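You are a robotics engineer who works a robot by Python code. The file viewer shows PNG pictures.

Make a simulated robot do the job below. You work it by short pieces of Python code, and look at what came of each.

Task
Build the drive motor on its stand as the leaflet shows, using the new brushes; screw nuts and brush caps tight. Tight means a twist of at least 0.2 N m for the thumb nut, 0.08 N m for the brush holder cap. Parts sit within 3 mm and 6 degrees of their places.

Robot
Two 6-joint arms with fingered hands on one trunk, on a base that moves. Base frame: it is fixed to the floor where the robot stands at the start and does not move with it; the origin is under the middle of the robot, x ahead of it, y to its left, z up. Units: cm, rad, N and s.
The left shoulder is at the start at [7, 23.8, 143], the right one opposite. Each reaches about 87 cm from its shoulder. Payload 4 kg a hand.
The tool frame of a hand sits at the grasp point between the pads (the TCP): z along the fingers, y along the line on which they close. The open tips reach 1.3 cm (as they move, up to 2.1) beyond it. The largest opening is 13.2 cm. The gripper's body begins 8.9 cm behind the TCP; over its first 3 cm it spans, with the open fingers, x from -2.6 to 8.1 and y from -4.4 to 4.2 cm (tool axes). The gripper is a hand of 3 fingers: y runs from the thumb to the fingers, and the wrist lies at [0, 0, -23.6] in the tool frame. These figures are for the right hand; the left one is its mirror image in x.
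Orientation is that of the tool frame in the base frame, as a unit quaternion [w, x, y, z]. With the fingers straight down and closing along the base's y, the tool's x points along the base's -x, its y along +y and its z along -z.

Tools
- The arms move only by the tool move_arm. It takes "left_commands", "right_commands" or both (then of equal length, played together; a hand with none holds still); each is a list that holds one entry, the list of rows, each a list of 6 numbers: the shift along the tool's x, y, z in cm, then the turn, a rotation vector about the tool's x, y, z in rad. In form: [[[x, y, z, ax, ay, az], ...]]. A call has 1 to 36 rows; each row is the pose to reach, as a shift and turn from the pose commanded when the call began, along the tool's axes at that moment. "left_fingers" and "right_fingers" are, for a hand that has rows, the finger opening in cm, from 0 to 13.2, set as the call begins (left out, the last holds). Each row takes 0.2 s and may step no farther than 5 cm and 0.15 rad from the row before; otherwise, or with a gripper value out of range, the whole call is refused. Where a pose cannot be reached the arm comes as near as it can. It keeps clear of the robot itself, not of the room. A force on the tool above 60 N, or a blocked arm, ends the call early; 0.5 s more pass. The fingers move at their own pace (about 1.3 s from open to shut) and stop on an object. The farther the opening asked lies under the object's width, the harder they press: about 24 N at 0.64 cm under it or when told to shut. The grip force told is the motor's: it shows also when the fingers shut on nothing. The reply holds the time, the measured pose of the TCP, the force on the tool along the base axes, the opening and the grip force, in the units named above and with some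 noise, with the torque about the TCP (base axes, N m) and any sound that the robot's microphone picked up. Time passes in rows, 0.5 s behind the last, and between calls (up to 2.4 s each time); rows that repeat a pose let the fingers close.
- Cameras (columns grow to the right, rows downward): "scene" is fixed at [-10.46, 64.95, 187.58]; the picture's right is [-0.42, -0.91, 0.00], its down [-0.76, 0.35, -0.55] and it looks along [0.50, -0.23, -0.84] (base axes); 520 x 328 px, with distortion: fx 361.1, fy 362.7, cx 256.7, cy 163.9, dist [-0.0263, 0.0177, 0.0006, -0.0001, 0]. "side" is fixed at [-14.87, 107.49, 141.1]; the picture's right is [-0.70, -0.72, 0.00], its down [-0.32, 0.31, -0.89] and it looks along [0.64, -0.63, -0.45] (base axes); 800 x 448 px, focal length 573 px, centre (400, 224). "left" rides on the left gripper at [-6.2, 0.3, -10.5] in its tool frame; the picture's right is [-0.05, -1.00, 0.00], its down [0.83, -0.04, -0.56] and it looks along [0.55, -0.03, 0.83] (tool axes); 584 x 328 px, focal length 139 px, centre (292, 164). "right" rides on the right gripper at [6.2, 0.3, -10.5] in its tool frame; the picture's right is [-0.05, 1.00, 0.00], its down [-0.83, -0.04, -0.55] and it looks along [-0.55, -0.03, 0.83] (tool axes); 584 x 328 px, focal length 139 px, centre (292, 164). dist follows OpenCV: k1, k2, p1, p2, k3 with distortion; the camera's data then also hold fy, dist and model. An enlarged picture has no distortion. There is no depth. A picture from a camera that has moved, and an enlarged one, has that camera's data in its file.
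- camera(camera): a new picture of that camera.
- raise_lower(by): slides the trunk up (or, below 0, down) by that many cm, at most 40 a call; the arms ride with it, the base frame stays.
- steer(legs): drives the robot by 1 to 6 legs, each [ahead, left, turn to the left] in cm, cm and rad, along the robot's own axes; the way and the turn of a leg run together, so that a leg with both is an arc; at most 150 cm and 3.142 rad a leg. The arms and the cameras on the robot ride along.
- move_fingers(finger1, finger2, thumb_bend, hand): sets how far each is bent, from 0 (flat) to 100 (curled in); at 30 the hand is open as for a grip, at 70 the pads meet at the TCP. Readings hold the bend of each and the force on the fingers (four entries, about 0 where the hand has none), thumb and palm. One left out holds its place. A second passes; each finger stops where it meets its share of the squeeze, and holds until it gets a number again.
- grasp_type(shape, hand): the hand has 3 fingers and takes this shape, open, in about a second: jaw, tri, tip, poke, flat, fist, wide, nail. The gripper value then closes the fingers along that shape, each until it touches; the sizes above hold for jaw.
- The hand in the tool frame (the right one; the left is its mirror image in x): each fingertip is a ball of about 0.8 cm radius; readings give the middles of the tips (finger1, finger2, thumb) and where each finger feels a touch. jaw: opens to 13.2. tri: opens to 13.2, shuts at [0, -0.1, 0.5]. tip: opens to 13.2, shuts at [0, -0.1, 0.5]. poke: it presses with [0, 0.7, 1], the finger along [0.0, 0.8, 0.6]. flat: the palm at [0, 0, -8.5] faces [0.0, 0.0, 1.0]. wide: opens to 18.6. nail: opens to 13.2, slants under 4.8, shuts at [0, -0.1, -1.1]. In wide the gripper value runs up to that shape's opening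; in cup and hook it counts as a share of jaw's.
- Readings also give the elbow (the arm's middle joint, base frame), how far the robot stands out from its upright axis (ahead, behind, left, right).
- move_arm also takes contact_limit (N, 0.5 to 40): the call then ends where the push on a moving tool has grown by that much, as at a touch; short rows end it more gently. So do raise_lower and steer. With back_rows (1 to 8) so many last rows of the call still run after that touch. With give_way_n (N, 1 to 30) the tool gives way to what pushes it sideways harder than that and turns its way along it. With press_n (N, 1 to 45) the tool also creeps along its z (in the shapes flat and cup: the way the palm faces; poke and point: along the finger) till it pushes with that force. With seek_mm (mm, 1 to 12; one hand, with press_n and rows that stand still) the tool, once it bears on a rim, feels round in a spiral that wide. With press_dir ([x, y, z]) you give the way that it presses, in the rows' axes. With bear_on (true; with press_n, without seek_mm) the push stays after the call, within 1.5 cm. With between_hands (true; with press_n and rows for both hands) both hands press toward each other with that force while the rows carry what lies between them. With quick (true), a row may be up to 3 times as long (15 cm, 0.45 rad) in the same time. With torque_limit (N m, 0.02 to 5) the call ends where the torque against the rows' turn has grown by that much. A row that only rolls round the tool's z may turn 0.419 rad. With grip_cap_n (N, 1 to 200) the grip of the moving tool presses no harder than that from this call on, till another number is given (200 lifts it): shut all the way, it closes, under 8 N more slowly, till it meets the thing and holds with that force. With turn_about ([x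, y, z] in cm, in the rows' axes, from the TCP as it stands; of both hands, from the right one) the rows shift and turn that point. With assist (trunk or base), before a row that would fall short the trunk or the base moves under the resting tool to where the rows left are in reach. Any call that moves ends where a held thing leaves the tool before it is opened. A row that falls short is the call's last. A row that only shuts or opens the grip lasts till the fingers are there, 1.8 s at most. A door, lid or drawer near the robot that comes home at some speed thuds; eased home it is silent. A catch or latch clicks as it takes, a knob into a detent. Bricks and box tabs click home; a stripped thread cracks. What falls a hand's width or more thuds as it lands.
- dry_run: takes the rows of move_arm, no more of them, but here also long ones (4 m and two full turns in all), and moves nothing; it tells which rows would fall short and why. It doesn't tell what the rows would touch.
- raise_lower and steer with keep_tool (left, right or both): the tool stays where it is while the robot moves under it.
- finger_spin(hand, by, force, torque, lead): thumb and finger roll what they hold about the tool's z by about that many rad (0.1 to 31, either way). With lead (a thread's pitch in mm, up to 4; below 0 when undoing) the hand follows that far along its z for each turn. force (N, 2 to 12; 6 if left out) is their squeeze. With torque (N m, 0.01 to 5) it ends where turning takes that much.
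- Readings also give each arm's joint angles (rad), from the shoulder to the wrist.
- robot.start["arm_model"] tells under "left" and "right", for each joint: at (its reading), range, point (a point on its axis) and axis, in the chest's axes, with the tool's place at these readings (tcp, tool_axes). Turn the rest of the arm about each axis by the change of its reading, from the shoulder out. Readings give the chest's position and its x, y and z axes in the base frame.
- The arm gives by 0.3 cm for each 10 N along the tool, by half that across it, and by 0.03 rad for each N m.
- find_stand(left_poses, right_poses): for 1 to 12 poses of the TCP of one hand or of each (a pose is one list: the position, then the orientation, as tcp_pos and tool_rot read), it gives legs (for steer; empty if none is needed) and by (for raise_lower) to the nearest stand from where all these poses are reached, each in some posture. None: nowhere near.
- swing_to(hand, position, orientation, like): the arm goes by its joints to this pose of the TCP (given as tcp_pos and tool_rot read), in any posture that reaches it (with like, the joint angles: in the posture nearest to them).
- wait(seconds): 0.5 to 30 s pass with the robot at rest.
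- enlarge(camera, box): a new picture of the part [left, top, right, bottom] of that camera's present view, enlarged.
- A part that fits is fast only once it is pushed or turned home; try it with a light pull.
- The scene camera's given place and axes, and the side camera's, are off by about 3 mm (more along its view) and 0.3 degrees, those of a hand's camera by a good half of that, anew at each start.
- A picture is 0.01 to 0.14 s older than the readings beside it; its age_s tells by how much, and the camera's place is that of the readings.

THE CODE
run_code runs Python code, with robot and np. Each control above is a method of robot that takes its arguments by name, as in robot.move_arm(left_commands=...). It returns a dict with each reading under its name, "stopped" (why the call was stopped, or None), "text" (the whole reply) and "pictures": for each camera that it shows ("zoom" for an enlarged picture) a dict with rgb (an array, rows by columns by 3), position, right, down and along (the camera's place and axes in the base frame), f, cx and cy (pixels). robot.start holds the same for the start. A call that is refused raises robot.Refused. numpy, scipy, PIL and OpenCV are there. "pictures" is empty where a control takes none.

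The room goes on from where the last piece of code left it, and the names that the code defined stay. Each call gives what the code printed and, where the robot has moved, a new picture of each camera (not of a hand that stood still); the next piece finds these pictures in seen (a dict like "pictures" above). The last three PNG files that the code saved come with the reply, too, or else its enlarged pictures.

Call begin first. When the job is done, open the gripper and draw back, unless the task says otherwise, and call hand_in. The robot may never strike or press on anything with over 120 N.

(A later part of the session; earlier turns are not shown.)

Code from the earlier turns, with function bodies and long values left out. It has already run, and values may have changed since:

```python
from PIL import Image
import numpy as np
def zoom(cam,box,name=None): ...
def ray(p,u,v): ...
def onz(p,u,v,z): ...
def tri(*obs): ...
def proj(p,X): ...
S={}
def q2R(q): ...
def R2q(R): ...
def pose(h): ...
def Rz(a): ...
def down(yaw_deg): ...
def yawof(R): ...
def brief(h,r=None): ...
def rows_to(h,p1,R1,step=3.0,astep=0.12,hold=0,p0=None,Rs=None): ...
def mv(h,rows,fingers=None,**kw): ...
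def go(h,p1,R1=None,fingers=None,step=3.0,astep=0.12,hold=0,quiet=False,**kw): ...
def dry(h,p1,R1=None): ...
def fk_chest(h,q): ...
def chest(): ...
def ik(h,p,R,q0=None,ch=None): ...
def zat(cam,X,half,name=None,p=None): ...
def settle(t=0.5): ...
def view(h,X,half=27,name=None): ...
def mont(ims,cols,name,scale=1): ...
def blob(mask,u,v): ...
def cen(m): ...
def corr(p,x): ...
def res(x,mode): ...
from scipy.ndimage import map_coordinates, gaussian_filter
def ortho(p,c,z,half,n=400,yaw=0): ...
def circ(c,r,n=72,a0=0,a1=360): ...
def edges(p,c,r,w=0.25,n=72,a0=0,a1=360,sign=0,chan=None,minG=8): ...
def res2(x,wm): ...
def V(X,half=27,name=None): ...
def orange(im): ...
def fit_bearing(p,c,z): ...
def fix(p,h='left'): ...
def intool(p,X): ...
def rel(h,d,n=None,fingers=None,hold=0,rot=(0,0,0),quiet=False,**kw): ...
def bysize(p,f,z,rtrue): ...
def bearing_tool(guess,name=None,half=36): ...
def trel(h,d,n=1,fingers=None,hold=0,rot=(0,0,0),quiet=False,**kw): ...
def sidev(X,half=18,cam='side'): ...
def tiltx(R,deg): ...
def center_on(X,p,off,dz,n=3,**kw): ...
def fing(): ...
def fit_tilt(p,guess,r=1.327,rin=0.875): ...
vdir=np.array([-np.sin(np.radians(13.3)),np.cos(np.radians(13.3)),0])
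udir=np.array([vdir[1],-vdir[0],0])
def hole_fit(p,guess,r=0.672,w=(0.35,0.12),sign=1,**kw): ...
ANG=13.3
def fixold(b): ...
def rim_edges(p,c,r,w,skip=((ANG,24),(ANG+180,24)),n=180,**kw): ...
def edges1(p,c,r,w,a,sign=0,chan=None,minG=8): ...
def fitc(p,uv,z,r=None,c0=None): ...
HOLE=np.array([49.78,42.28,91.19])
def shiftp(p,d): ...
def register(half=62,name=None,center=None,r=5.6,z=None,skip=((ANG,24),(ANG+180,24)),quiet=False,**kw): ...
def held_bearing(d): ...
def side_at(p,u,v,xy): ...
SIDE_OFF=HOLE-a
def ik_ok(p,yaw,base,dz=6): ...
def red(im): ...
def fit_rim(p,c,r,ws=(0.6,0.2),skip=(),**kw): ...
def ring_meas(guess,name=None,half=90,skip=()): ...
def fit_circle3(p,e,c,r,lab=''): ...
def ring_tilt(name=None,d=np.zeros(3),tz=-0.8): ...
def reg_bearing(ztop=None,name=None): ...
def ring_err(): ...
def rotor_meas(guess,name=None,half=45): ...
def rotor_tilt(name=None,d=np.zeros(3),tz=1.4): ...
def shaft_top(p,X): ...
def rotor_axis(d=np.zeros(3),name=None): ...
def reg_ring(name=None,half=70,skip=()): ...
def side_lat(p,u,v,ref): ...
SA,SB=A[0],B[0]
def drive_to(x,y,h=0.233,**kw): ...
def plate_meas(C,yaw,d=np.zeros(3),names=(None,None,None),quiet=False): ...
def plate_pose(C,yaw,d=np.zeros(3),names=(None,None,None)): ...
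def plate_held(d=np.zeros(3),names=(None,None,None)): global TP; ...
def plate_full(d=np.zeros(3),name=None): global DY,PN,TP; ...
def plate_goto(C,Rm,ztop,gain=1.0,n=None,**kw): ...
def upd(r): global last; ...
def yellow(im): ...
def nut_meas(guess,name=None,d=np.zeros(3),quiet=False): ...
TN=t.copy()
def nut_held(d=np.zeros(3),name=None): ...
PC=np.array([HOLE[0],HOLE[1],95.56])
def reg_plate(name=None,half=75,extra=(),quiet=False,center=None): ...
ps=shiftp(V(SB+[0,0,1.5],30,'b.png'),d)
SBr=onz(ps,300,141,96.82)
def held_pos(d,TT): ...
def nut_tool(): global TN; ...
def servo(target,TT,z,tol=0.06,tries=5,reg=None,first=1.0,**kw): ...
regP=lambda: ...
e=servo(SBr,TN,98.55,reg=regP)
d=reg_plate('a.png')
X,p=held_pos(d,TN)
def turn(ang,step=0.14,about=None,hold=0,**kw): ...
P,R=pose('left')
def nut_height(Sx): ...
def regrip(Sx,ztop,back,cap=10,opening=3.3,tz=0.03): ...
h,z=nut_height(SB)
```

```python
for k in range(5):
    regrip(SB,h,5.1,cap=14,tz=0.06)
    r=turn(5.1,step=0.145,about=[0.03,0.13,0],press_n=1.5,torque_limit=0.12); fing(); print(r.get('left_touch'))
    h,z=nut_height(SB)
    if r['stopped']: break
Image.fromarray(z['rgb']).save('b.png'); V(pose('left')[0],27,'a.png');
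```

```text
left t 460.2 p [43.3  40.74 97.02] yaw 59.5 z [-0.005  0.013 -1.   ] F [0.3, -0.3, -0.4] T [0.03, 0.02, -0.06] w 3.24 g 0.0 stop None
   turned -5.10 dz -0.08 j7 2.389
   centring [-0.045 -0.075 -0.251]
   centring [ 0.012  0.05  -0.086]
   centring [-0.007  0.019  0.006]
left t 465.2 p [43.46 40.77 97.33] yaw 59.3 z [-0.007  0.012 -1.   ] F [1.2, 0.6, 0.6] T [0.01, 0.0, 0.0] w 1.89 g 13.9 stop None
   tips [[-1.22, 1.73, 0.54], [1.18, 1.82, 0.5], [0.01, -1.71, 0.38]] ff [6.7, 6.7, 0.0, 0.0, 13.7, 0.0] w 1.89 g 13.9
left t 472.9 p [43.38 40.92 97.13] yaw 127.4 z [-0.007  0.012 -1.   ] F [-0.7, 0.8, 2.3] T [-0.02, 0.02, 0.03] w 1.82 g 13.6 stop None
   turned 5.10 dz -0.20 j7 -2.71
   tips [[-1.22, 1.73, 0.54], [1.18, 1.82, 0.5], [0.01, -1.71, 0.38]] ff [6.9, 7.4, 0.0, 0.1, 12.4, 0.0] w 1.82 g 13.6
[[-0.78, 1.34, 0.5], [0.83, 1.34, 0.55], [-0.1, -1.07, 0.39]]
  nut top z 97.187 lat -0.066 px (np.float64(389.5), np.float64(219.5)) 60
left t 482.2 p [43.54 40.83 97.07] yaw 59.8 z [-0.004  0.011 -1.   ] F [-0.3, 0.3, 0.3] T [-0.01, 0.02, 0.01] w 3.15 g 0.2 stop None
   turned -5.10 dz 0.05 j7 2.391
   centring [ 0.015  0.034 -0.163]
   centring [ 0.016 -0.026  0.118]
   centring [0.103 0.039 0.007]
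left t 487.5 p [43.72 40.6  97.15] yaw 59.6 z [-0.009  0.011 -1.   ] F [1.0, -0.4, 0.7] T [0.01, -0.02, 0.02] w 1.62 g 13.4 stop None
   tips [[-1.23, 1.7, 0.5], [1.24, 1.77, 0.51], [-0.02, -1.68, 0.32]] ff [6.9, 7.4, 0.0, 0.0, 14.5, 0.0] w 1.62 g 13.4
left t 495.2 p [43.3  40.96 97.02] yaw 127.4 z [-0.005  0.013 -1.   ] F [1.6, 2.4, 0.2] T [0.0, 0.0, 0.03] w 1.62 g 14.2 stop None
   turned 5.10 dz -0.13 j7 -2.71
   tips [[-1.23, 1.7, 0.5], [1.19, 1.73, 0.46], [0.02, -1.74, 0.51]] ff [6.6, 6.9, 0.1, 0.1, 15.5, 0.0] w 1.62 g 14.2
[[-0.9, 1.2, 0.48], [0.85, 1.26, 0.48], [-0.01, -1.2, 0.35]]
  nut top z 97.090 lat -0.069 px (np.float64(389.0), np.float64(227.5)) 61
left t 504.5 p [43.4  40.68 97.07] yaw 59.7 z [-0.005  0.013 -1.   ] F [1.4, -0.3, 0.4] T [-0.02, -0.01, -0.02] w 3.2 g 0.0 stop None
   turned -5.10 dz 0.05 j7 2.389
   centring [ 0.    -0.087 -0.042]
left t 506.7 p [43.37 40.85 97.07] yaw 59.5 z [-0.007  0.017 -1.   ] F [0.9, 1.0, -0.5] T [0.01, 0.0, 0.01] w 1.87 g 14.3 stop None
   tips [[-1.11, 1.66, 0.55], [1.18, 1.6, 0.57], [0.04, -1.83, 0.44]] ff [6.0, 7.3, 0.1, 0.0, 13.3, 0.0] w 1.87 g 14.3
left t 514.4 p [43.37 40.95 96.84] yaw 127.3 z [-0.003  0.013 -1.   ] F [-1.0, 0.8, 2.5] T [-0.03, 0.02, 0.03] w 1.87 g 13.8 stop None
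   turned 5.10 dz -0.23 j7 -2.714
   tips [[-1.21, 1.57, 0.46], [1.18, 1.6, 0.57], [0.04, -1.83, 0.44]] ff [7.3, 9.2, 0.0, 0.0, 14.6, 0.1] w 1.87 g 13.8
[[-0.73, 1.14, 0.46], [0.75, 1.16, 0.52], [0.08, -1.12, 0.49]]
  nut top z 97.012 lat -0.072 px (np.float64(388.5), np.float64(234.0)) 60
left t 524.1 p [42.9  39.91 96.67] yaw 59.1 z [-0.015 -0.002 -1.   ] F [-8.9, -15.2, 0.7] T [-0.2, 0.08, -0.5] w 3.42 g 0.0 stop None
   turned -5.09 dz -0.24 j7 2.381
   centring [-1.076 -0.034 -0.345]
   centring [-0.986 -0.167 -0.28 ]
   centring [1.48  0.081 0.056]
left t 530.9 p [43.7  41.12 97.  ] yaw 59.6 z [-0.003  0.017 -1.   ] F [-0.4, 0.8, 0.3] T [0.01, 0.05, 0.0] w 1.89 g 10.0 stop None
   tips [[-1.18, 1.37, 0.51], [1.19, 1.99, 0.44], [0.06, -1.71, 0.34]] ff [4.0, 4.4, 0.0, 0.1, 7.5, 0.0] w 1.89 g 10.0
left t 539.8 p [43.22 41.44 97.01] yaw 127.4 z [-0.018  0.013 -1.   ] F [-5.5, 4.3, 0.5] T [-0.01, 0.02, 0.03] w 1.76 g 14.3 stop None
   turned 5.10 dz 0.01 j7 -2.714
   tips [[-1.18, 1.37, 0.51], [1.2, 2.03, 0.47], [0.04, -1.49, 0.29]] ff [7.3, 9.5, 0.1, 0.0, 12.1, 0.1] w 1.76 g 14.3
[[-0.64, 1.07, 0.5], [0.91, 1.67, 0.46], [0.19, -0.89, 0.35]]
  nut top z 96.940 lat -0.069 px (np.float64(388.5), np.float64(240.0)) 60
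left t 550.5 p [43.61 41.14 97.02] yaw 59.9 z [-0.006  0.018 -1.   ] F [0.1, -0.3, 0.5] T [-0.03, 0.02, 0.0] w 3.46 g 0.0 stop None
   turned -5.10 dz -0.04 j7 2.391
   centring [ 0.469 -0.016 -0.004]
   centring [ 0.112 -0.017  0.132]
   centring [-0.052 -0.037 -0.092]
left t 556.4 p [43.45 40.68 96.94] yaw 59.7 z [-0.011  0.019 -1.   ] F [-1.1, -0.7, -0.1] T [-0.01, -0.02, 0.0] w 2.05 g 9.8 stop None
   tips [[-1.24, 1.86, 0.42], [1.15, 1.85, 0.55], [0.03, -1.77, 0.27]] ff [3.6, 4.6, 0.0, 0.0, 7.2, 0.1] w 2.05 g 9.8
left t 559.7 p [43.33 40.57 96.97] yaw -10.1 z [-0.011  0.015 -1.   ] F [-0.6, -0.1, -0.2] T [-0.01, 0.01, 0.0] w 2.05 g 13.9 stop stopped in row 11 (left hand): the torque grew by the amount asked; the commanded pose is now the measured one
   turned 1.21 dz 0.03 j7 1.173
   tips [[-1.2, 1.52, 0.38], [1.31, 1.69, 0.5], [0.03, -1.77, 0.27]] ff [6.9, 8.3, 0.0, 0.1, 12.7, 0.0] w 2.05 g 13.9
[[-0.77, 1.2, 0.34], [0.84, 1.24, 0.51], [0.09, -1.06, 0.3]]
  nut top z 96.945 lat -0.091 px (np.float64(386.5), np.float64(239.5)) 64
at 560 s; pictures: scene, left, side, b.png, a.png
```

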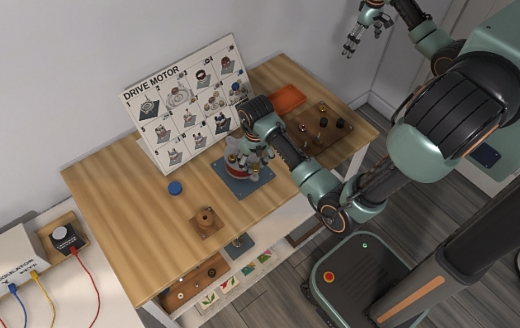

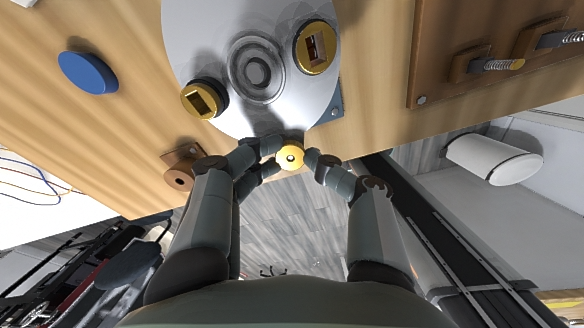

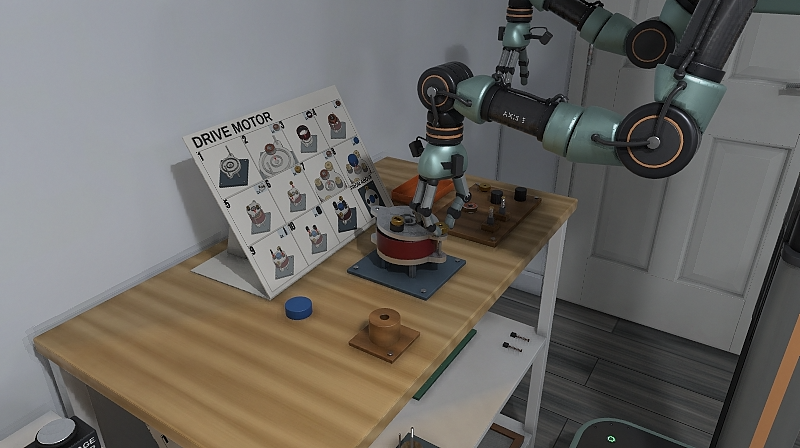

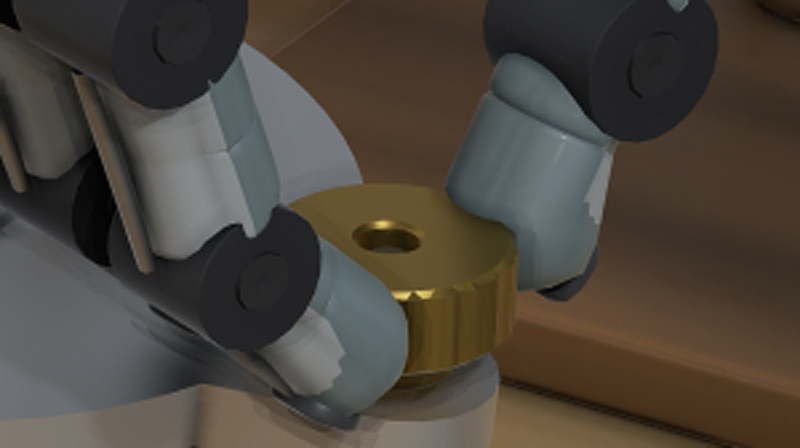

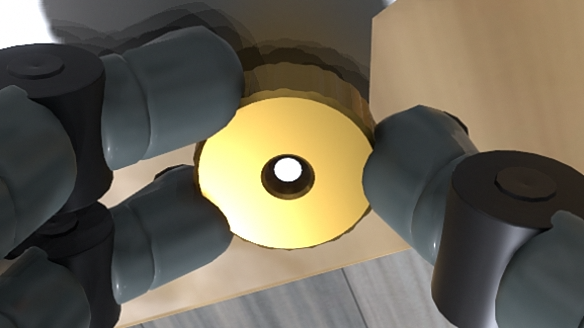

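```python
def tz_mean(n=4):
    v=[]
    for i in range(n): settle(0.5); v.append(S['left_wrist_torque'][2])
    return float(np.mean(v))
def tighten(goal,cap=26,step=0.05,maxn=20,about=(0.03,0.13,0)):
    trel('left',[0,0,0],1,fingers=0,hold=4,grip_cap_n=cap); fing(); t0=tz_mean(); print('zero',t0)
    for i in range(maxn):
        r=mv('left',[[0,0,0,0,0,step/2],[0,0,0,0,0,step]],turn_about=list(about))
        t=0.5*(S['left_wrist_torque'][2]+tz_mean(1)); print(i,'j7',S['left_joint angles'][6],'Tz %.3f'%t,'F',S['left_mean force'],S['left_finger forces'],r['stopped'])
        if t>=goal or S['left_joint angles'][6]<-2.9: break
    t=tz_mean(); print('held torque',t,S.get('left_touch')); return t
t=tighten(0.29,maxn=14)
```

```text
left t 560.8 p [43.33 40.56 96.98] yaw -10.2 z [-0.011  0.017 -1.   ] F [1.1, -1.9, 0.5] T [0.01, 0.02, -0.03] w 1.99 g 16.7 stop None
   tips [[-1.2, 1.52, 0.38], [1.31, 1.69, 0.5], [0.03, -1.77, 0.27]] ff [8.0, 8.7, 0.0, 0.0, 14.7, 0.0] w 1.99 g 16.7
zero -0.0325
0 j7 1.122 Tz 0.055 F [0.76, -1.1, -0.07] [11.3, 14.4, 0.0, 0.0, 20.7, 0.0] None
1 j7 1.068 Tz 0.110 F [-1.63, -1.58, -0.16] [9.7, 15.5, 0.1, 0.0, 22.0, 0.0] None
2 j7 1.023 Tz 0.170 F [0.19, -0.1, 2.24] [10.7, 16.4, 0.0, 0.0, 21.5, 0.0] None
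3 j7 0.977 Tz 0.175 F [-0.92, -1.85, 2.21] [10.0, 16.2, 0.0, 0.0, 22.8, 0.0] None
4 j7 0.923 Tz 0.185 F [-0.28, -2.1, -0.16] [9.9, 16.0, 0.1, 0.0, 22.9, 0.0] None
5 j7 0.874 Tz 0.180 F [-0.13, -2.32, -0.13] [10.0, 15.9, 0.0, 0.0, 23.0, 0.1] None
6 j7 0.827 Tz 0.170 F [-0.16, -2.77, 0.01] [10.1, 15.9, 0.0, 0.0, 22.9, 0.1] None
7 j7 0.775 Tz 0.170 F [-0.6, -2.52, -0.39] [10.2, 15.8, 0.0, 0.0, 22.8, 0.0] None
8 j7 0.728 Tz 0.165 F [-0.8, -3.23, -0.24] [10.0, 15.9, 0.1, 0.0, 22.8, 0.0] None
9 j7 0.672 Tz 0.150 F [-2.35, -1.9, 0.2] [9.6, 16.4, 0.0, 0.1, 23.2, 0.0] None
10 j7 0.623 Tz 0.190 F [-3.2, -1.51, 2.56] [9.6, 16.7, 0.1, 0.1, 23.8, 0.0] None
11 j7 0.576 Tz 0.150 F [-2.63, -2.08, 1.31] [9.4, 17.1, 0.0, 0.0, 24.1, 0.0] None
12 j7 0.524 Tz 0.205 F [-1.71, -2.17, 2.32] [10.1, 17.3, 0.1, 0.0, 23.8, 0.0] None
13 j7 0.48 Tz 0.265 F [-2.69, -1.88, 0.91] [9.2, 18.3, 0.1, 0.0, 24.5, 0.1] None
held torque 0.2625 [[-0.8, 1.19, 0.4], [0.85, 1.34, 0.41], [0.13, -1.13, 0.31]]
at 581 s; pictures: scene, left, side
```

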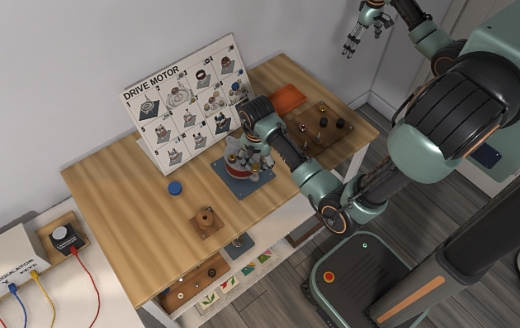

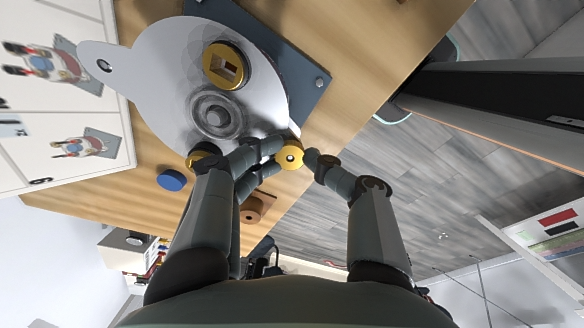

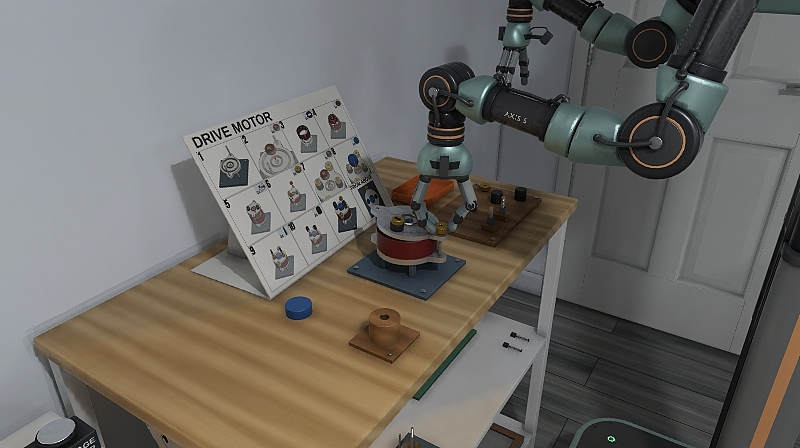

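```python
def tighten2(goal,step=0.04,maxn=6,about=(0.03,0.13,0)):
    for i in range(maxn):
        r=mv('left',[[0,0,0,0,0,step/2],[0,0,0,0,0,step]],turn_about=list(about))
        t=(S['left_wrist_torque'][2]+2*tz_mean(2))/3; print(i,'j7',S['left_joint angles'][6],'Tz %.3f'%t,'F',S['left_mean force'],S['left_finger forces'],r['stopped'])
        if t>=goal or S['left_joint angles'][6]<-2.9: break
    t=tz_mean(); print('held torque',t,S.get('left_touch')); return t
a=V(pose('left')[0],22)['rgb']
t=tighten2(0.33)
b=V(pose('left')[0],22)['rgb']; mont([a,b],2,'a.png'); zat('side',SB,18,'b.png');
```

```text
0 j7 0.44 Tz 0.343 F [-3.06, -1.04, 0.71] [9.2, 19.7, 0.0, 0.0, 25.1, 0.0] None
held torque 0.3325 [[-0.8, 1.17, 0.5], [0.85, 1.33, 0.45], [0.06, -1.1, 0.34]]
at 585 s; pictures: scene, side, a.png, b.png
```

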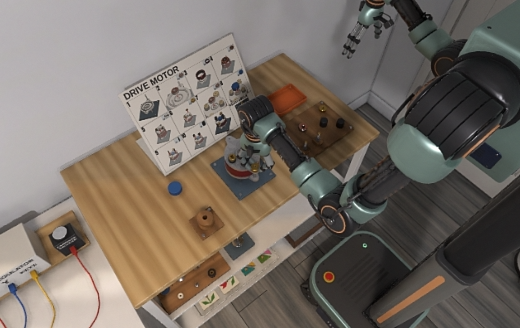

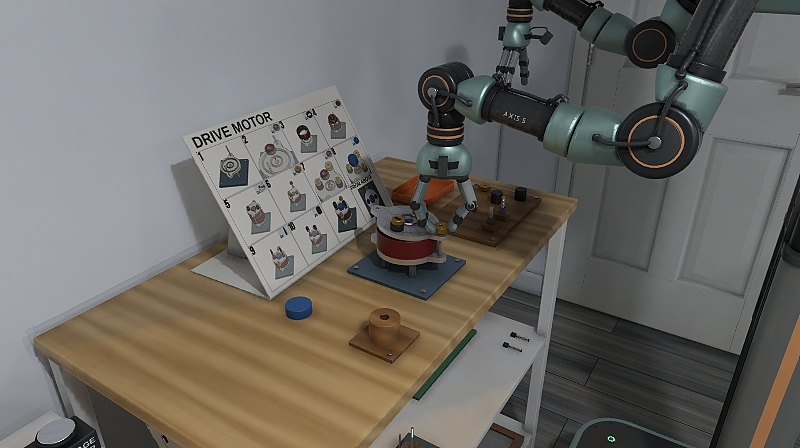

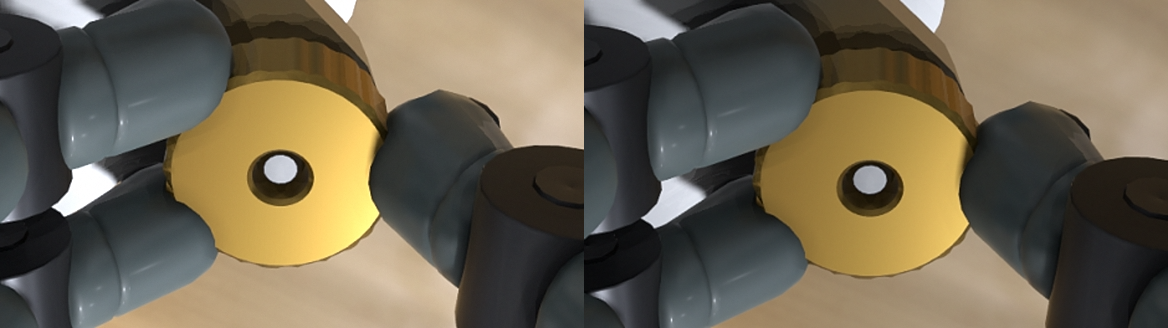

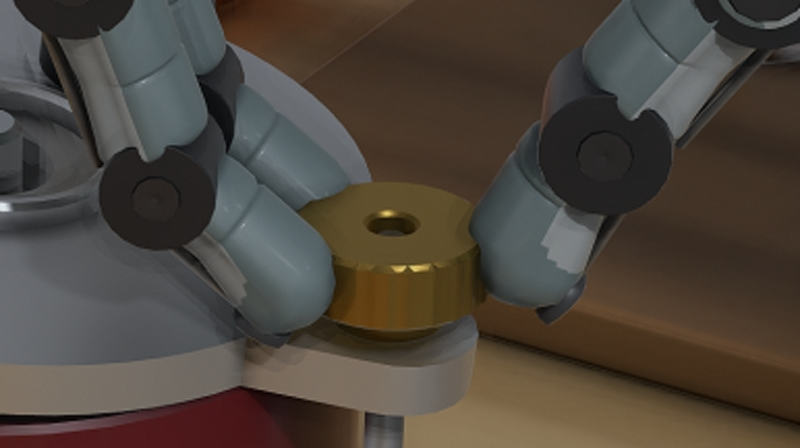

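```python
def regrip(Sx,ztop,back,cap=10,opening=3.3,tz=0.03,meas=None,off=(0.03,0.13),lift=0.6):
    meas=meas or nut_meas
    trel('left',[0,0,0],1,fingers=opening,hold=3,quiet=True)
    trel('left',[0,0,-lift],2,quiet=True)
    turn(-back,step=0.149,about=[off[0],off[1],0])
    for i in range(4):
        settle(); t,X,p=meas([Sx[0],Sx[1],ztop],quiet=True); e=t-[off[0],off[1],tz]; print('   centring',e)
        if (np.hypot(*e[:2])<0.1 and abs(e[2])<0.09) or i==3: break
        trel('left',e*(1 if i==0 else 0.7),3,quiet=True,contact_limit=6)
    trel('left',[0,0,0],1,fingers=0,hold=6,grip_cap_n=cap,quiet=True); fing()
mv('left',[[0,0,0,0,0,-0.08],[0,0,0,0,0,-0.16]],turn_about=[0.03,0.13,0]); print(tz_mean(2))
regrip(SB,96.93,1.25,cap=26,tz=0.05); settle(1.5); fing(); print('zero',tz_mean())
t=tighten2(0.29,step=0.05,maxn=12)
zat('side',SB,18,'b.png');
```

```text
-0.03
left t 591.9 p [43.43 40.61 97.49] yaw 28.4 z [-0.01   0.008 -1.   ] F [-0.2, -0.3, -0.1] T [-0.02, -0.01, 0.0] w 3.31 g 0.0 stop None
   turned -1.25 dz 0.01 j7 1.845
   centring [0.064 0.074 0.56 ]
   centring [-0.022 -0.113 -0.033]
   centring [0.003 0.031 0.084]
   tips [[-1.34, 1.67, 0.52], [1.21, 1.68, 0.53], [-0.01, -1.72, 0.43]] ff [12.0, 12.1, 0.1, 0.1, 23.0, 0.0] w 1.75 g 24.1
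   tips [[-1.34, 1.67, 0.52], [1.21, 1.68, 0.53], [-0.01, -1.72, 0.43]] ff [12.0, 12.2, 0.1, 0.0, 23.0, 0.0] w 1.75 g 23.7
zero -0.02
0 j7 1.792 Tz 0.040 F [0.2, 0.01, 0.04] [11.9, 11.9, 0.0, 0.1, 23.1, 0.0] None
1 j7 1.747 Tz 0.117 F [1.09, 0.11, -0.16] [12.2, 12.6, 0.1, 0.0, 23.2, 0.0] None
2 j7 1.698 Tz 0.220 F [-0.47, -2.04, -0.24] [11.1, 13.8, 0.0, 0.0, 24.8, 0.1] None
3 j7 1.649 Tz 0.260 F [0.7, -0.58, -0.5] [12.5, 14.9, 0.0, 0.1, 25.0, 0.0] None
4 j7 1.604 Tz 0.297 F [-0.01, -0.14, 0.26] [12.6, 16.6, 0.1, 0.0, 25.2, 0.1] None
held torque 0.295 [[-0.83, 1.23, 0.52], [0.87, 1.21, 0.39], [0.07, -1.13, 0.44]]
at 612 s; pictures: scene, left, side, b.png
```

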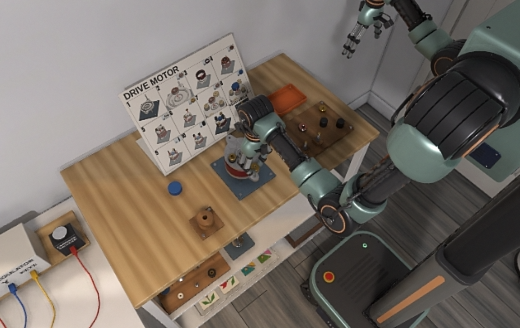

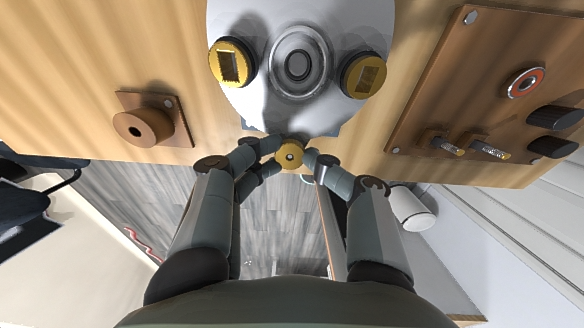

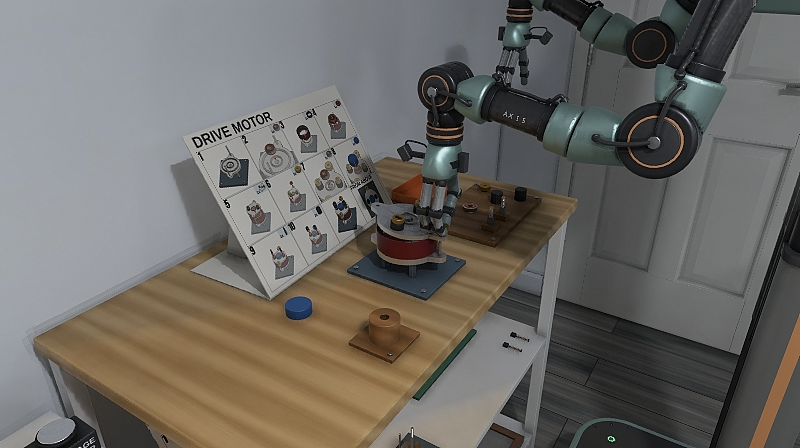

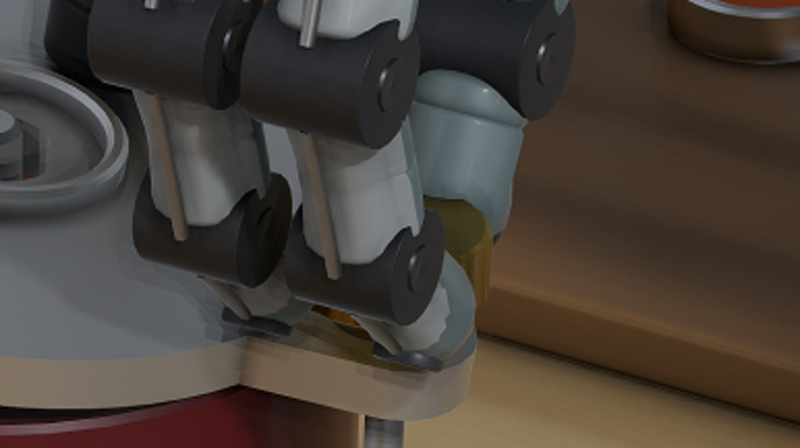

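```python
mv('left',[[0,0,0,0,0,-0.07],[0,0,0,0,0,-0.14]],turn_about=[0.03,0.13,0]); print(tz_mean(2))
sz=zat('side',HOLE+[0,0,4.5],34,'c.png'); zat('scene',HOLE+[0,0,4.5],30,'b.png'); V(PC,70,'a.png');
```

```text
-0.004999999999999999
at 614 s; pictures: scene, left, side, c.png, b.png, a.png
```

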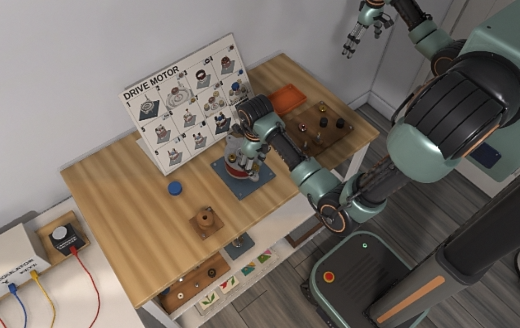

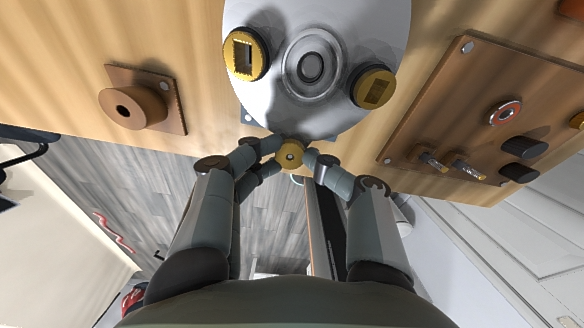

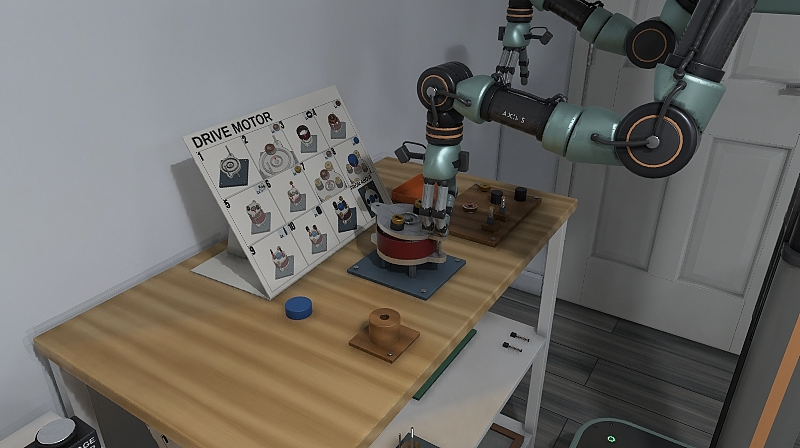

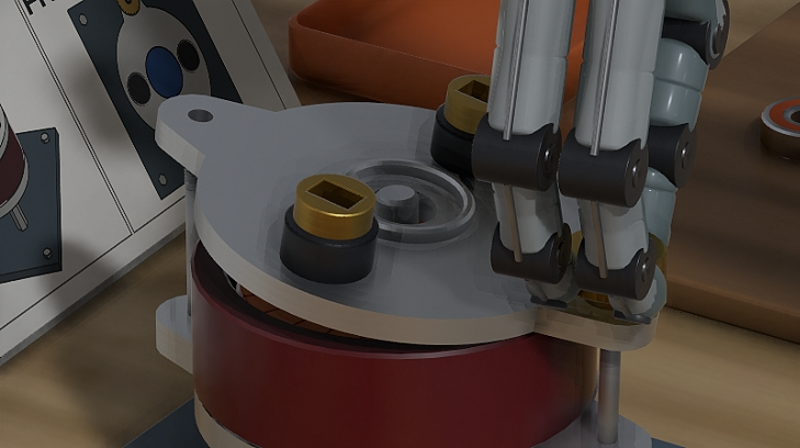

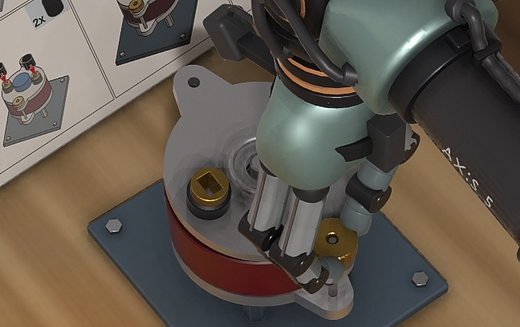

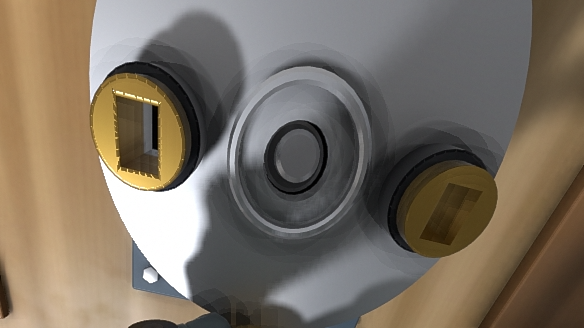

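```python
def far_ear():
    z=zat('side',SA+[0,0,-0.5],16); return z
ims=[]
for k in range(2):
    r=turn(-0.5,step=0.06,about=[0.03,0.13,0]); fing(); ims.append(zat('side',HOLE+[0,0,4.5],34)['rgb'])
mont(ims,1,'c.png')
```

```text
left t 616.4 p [43.41 40.59 96.88] yaw 50.3 z [-0.017  0.012 -1.   ] F [1.2, 0.6, 0.2] T [0.01, 0.01, -0.04] w 1.74 g 24.2 stop None
   turned -0.49 dz -0.11 j7 2.224
   tips [[-1.12, 1.63, 0.51], [1.13, 1.74, 0.43], [-0.01, -1.72, 0.43]] ff [14.1, 12.8, 0.0, 0.0, 24.6, 0.1] w 1.74 g 24.2
left t 618.7 p [43.42 40.75 96.91] yaw 79.3 z [-0.008  0.009 -1.   ] F [3.0, 1.5, -0.8] T [0.01, 0.0, -0.12] w 1.74 g 23.9 stop None
   turned -0.51 dz 0.03 j7 2.731
   tips [[-1.12, 1.63, 0.51], [1.23, 1.59, 0.47], [-0.01, -1.72, 0.43]] ff [14.0, 11.9, 0.1, 0.0, 24.8, 0.0] w 1.74 g 23.9
at 619 s; pictures: scene, left, side, c.png
```

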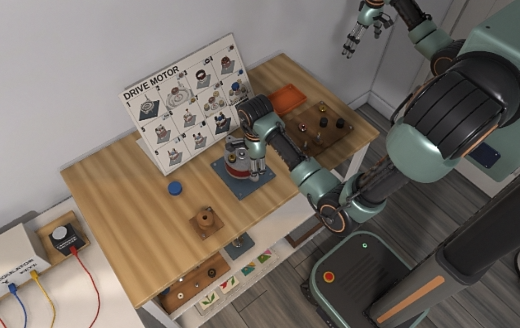

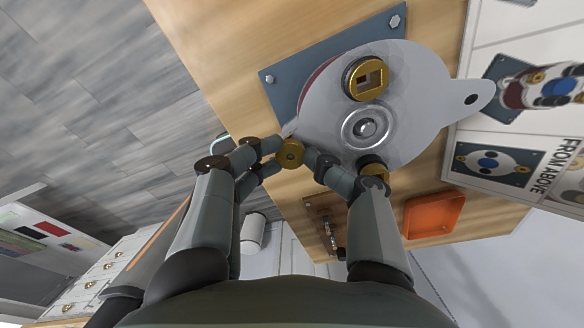

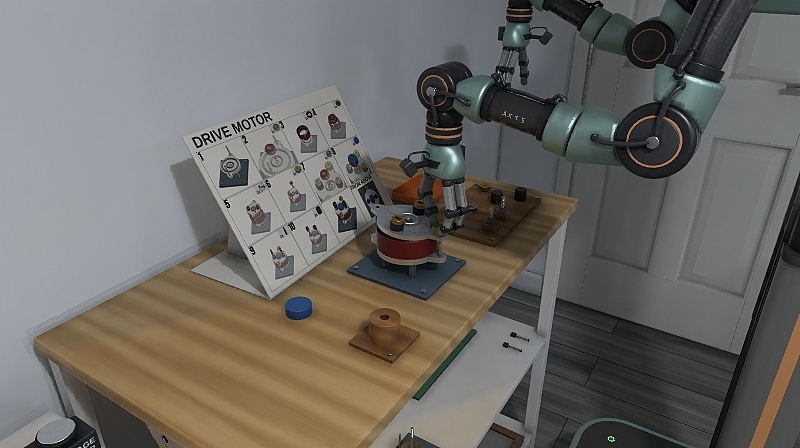

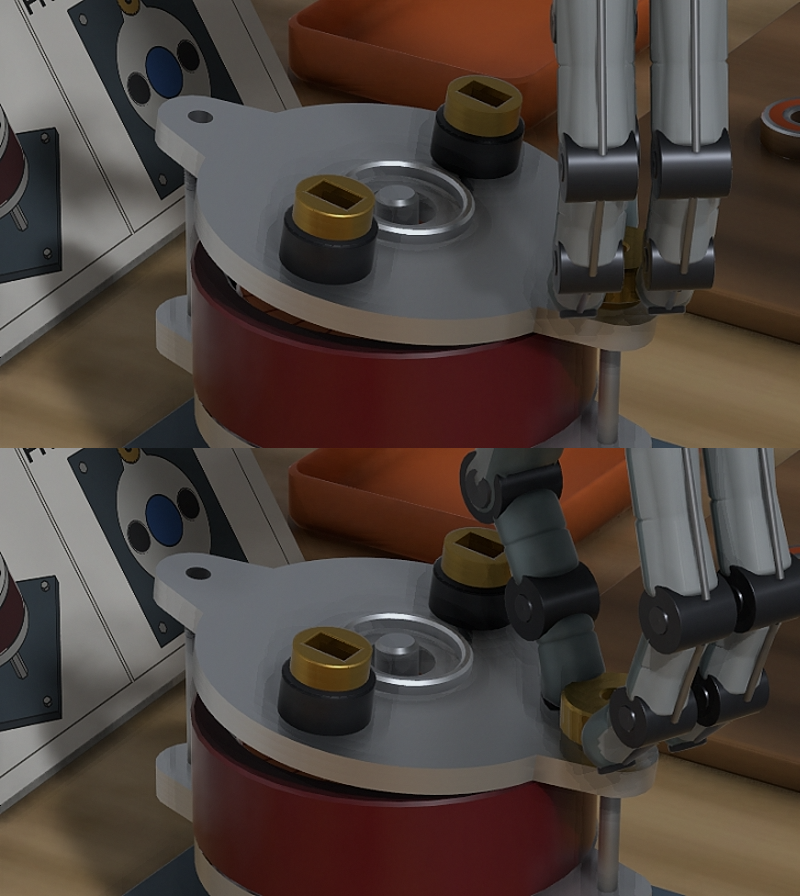

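```python
regrip(SB,96.96,-4.3,cap=14,tz=0.10,lift=0.8)
ims=[]
for k in range(2):
    r=turn(-1.6,step=0.1,about=[0.03,0.13,0]); fing(); print(r.get('left_touch')); ims.append(zat('side',HOLE+[0,0,4.5],34)['rgb'])
mont(ims,1,'c.png')
```

```text
left t 627.6 p [43.15 40.8  97.75] yaw -167.0 z [-0.011  0.009 -1.   ] F [-0.8, -0.1, 0.4] T [0.0, 0.0, 0.03] w 3.24 g 0.0 stop None
   turned 4.30 dz -0.01 j7 -1.56
   centring [ 0.128 -0.281  0.866]
   centring [-0.132  0.101 -0.096]
   centring [ 0.019  0.04  -0.063]
   tips [[-1.12, 1.74, 0.5], [1.28, 1.76, 0.51], [-0.01, -1.71, 0.35]] ff [6.1, 7.6, 0.0, 0.0, 11.9, 0.0] w 1.85 g 14.4
left t 637.1 p [42.95 40.72 97.02] yaw -75.3 z [-0.012  0.007 -1.   ] F [-1.0, -4.5, 0.6] T [-0.07, 0.04, -0.07] w 1.84 g 14.4 stop None
   turned -1.60 dz 0.13 j7 0.035
   tips [[-1.26, 1.7, 0.48], [1.21, 1.77, 0.53], [-0.01, -1.71, 0.35]] ff [7.1, 6.0, 0.1, 0.1, 14.2, 0.0] w 1.84 g 14.4
[[-0.9, 1.24, 0.53], [0.92, 1.18, 0.56], [-0.02, -1.07, 0.43]]
left t 640.7 p [43.32 40.63 96.89] yaw 16.4 z [-0.009  0.007 -1.   ] F [-0.1, -6.0, 0.3] T [-0.06, 0.0, -0.06] w 1.86 g 14.2 stop None
   turned -1.60 dz -0.13 j7 1.637
   tips [[-1.27, 1.53, 0.58], [1.21, 1.77, 0.53], [-0.01, -1.84, 0.43]] ff [5.4, 5.8, 0.0, 0.1, 15.4, 0.0] w 1.86 g 14.2
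[[-0.79, 1.16, 0.51], [0.93, 1.17, 0.5], [-0.06, -1.18, 0.39]]
at 641 s; pictures: scene, left, side, c.png
```

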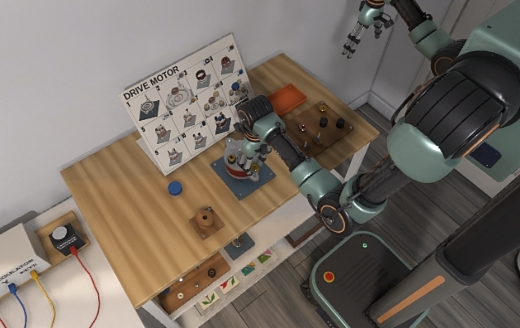

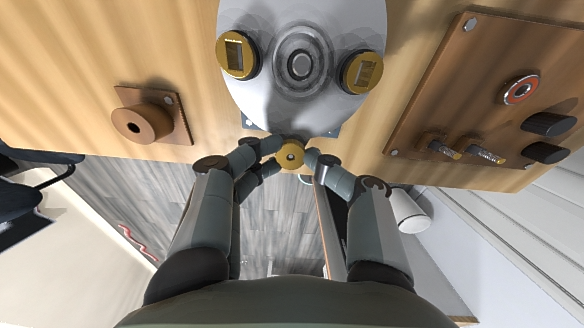

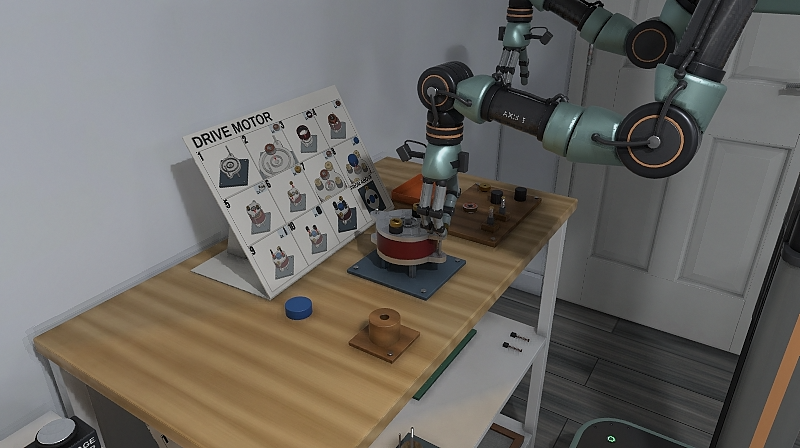

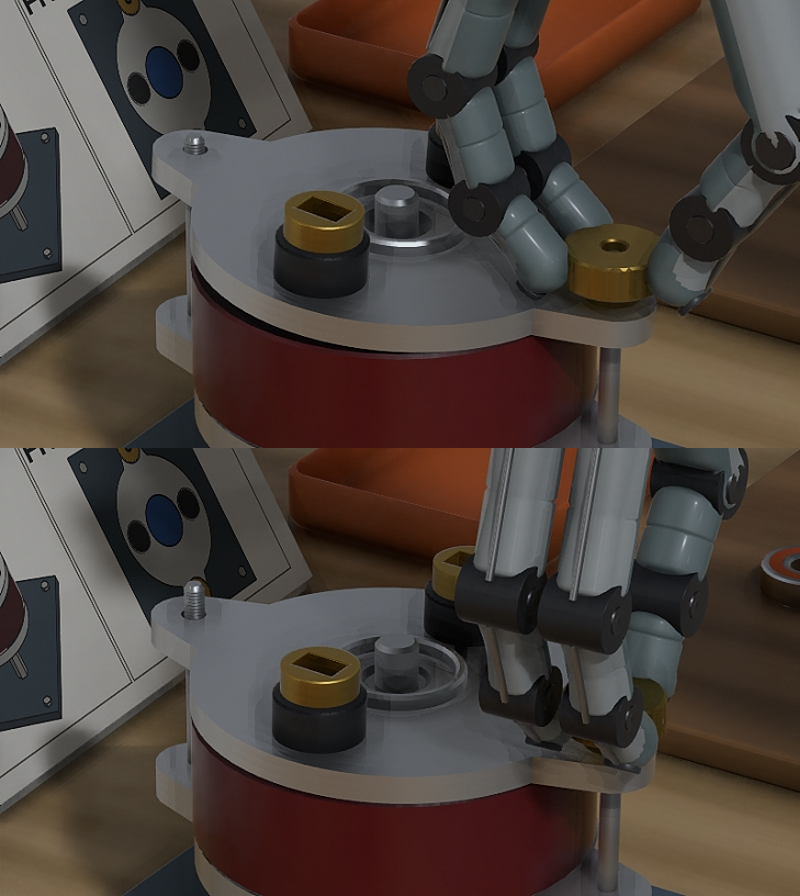

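```python
r=turn(-1.15,step=0.1,about=[0.03,0.13,0]); fing()
trel('left',[0,0,0],1,fingers=3.4,hold=3); trel('left',[0,0,-4],5); settle()
zat('side',HOLE+[0,0,4.5],34,'c.png'); h,z=nut_height(SB); Image.fromarray(z['rgb']).save('b.png')
```

```text
left t 643.4 p [43.45 40.96 96.9 ] yaw 82.3 z [-0.005  0.012 -1.   ] F [1.8, -3.1, 0.1] T [0.03, 0.01, -0.03] w 1.92 g 13.8 stop None
   turned -1.15 dz 0.01 j7 2.784
   tips [[-1.21, 1.71, 0.45], [1.21, 1.77, 0.53], [-0.05, -1.73, 0.44]] ff [5.7, 8.1, 0.0, 0.0, 13.8, 0.0] w 1.92 g 13.8
left t 645.1 p [43.42 41.06 97.  ] yaw 82.1 z [-0.006  0.016 -1.   ] F [0.3, 0.0, 0.0] T [0.01, 0.02, 0.01] w 3.38 g 0.0 stop None
left t 646.5 p [ 43.27  40.87 100.99] yaw 82.1 z [-0.006  0.016 -1.   ] F [-0.9, 0.4, -0.6] T [0.03, 0.02, -0.01] w 3.38 g 0.0 stop None
  nut top z 97.024 lat -0.077 px (np.float64(388.0), np.float64(233.0)) 61
at 647 s; pictures: scene, left, side, c.png, b.png
```

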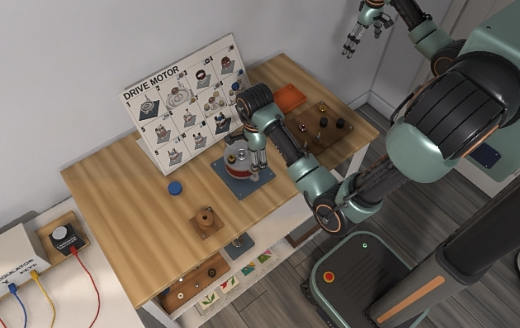

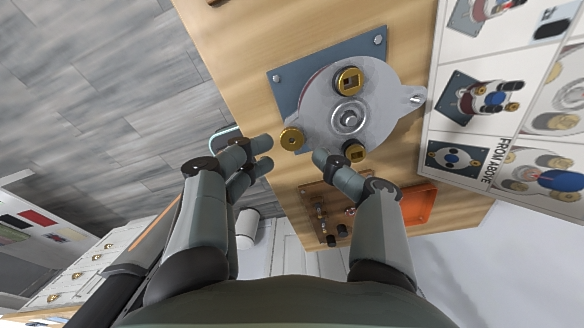

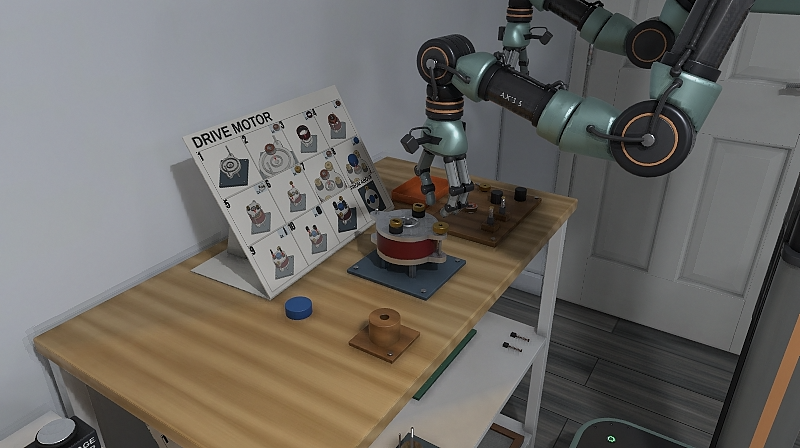

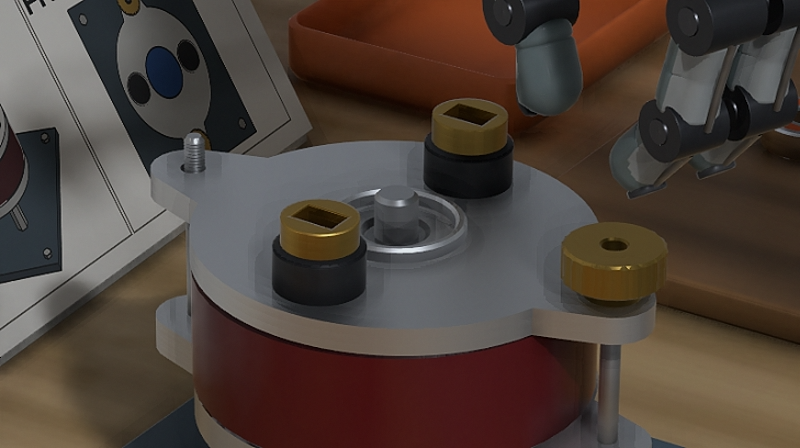

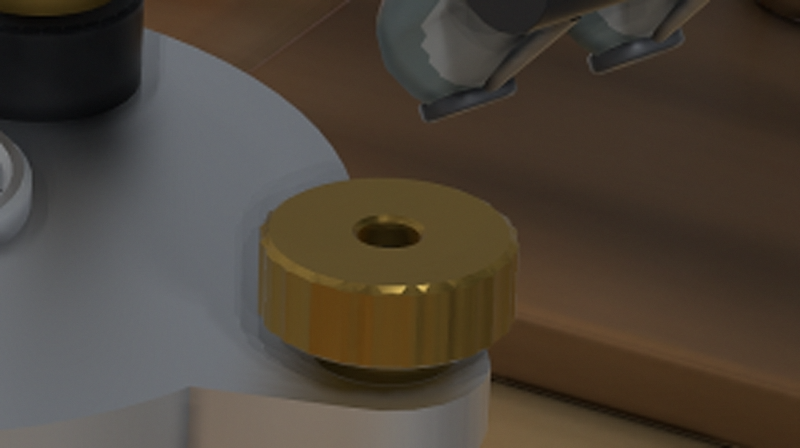

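```python
Rq=down(13.3)
go('left',np.array([HOLE[0],HOLE[1],101.0])-Rq@[-6.2,0.3,0],Rq,fingers=6,astep=0.14); settle()
def concentric(name='b.png'):
    d=reg_plate('a.png'); p=shiftp(V(PC-d,24),d)
    g=np.array([PC[0],PC[1],96.63]); im=p['rgb'].astype(int); u,v=proj(p,g)[0]; col=np.median(im[int(v)-4:int(v)+5,int(u)-4:int(u)+5].reshape(-1,3),0)
    c=g.copy()
    for w in(0.16,0.06):
        e=edges(p,c,0.47,w,n=48); f,er=fitc(p,e,g[2],c0=c); c[:2]=f[:2]
    print('shaft top rel. plate centre',c-PC,'u,v',(c-PC)@udir,(c-PC)@vdir,'r',f[2],er)
    mont([ortho(p,PC,95.56,2.4,450,ANG),ortho(p,PC,96.63,2.4,450,ANG)],2,name); return d,c
d,c=concentric()
pA=shiftp(V(SA-d,16,'c.png'),d); print(proj(pA,SA),proj(pA,[SA[0],SA[1],95.56]))
```

```text
left t 649.2 p [ 44.06  40.59 100.85] yaw 13.1 z [-0.004 -0.004 -1.   ] F [0.7, -0.4, 0.1] T [0.03, 0.0, -0.02] w 5.95 g 0.0 stop None
  regPlate shift [-0.079 -0.077 -0.097] r 5.634 er 0.0048 86
shaft top rel. plate centre [ 0.    -0.075  1.07 ] u,v -0.016884094168695827 -0.07358561203190002 r 0.4780024148599175 0.0024073149768203406
[[ 305.324 -543.827]] [[ 299.434 -405.033]]
at 650 s; pictures: scene, left, side, a.png, b.png, c.png
```

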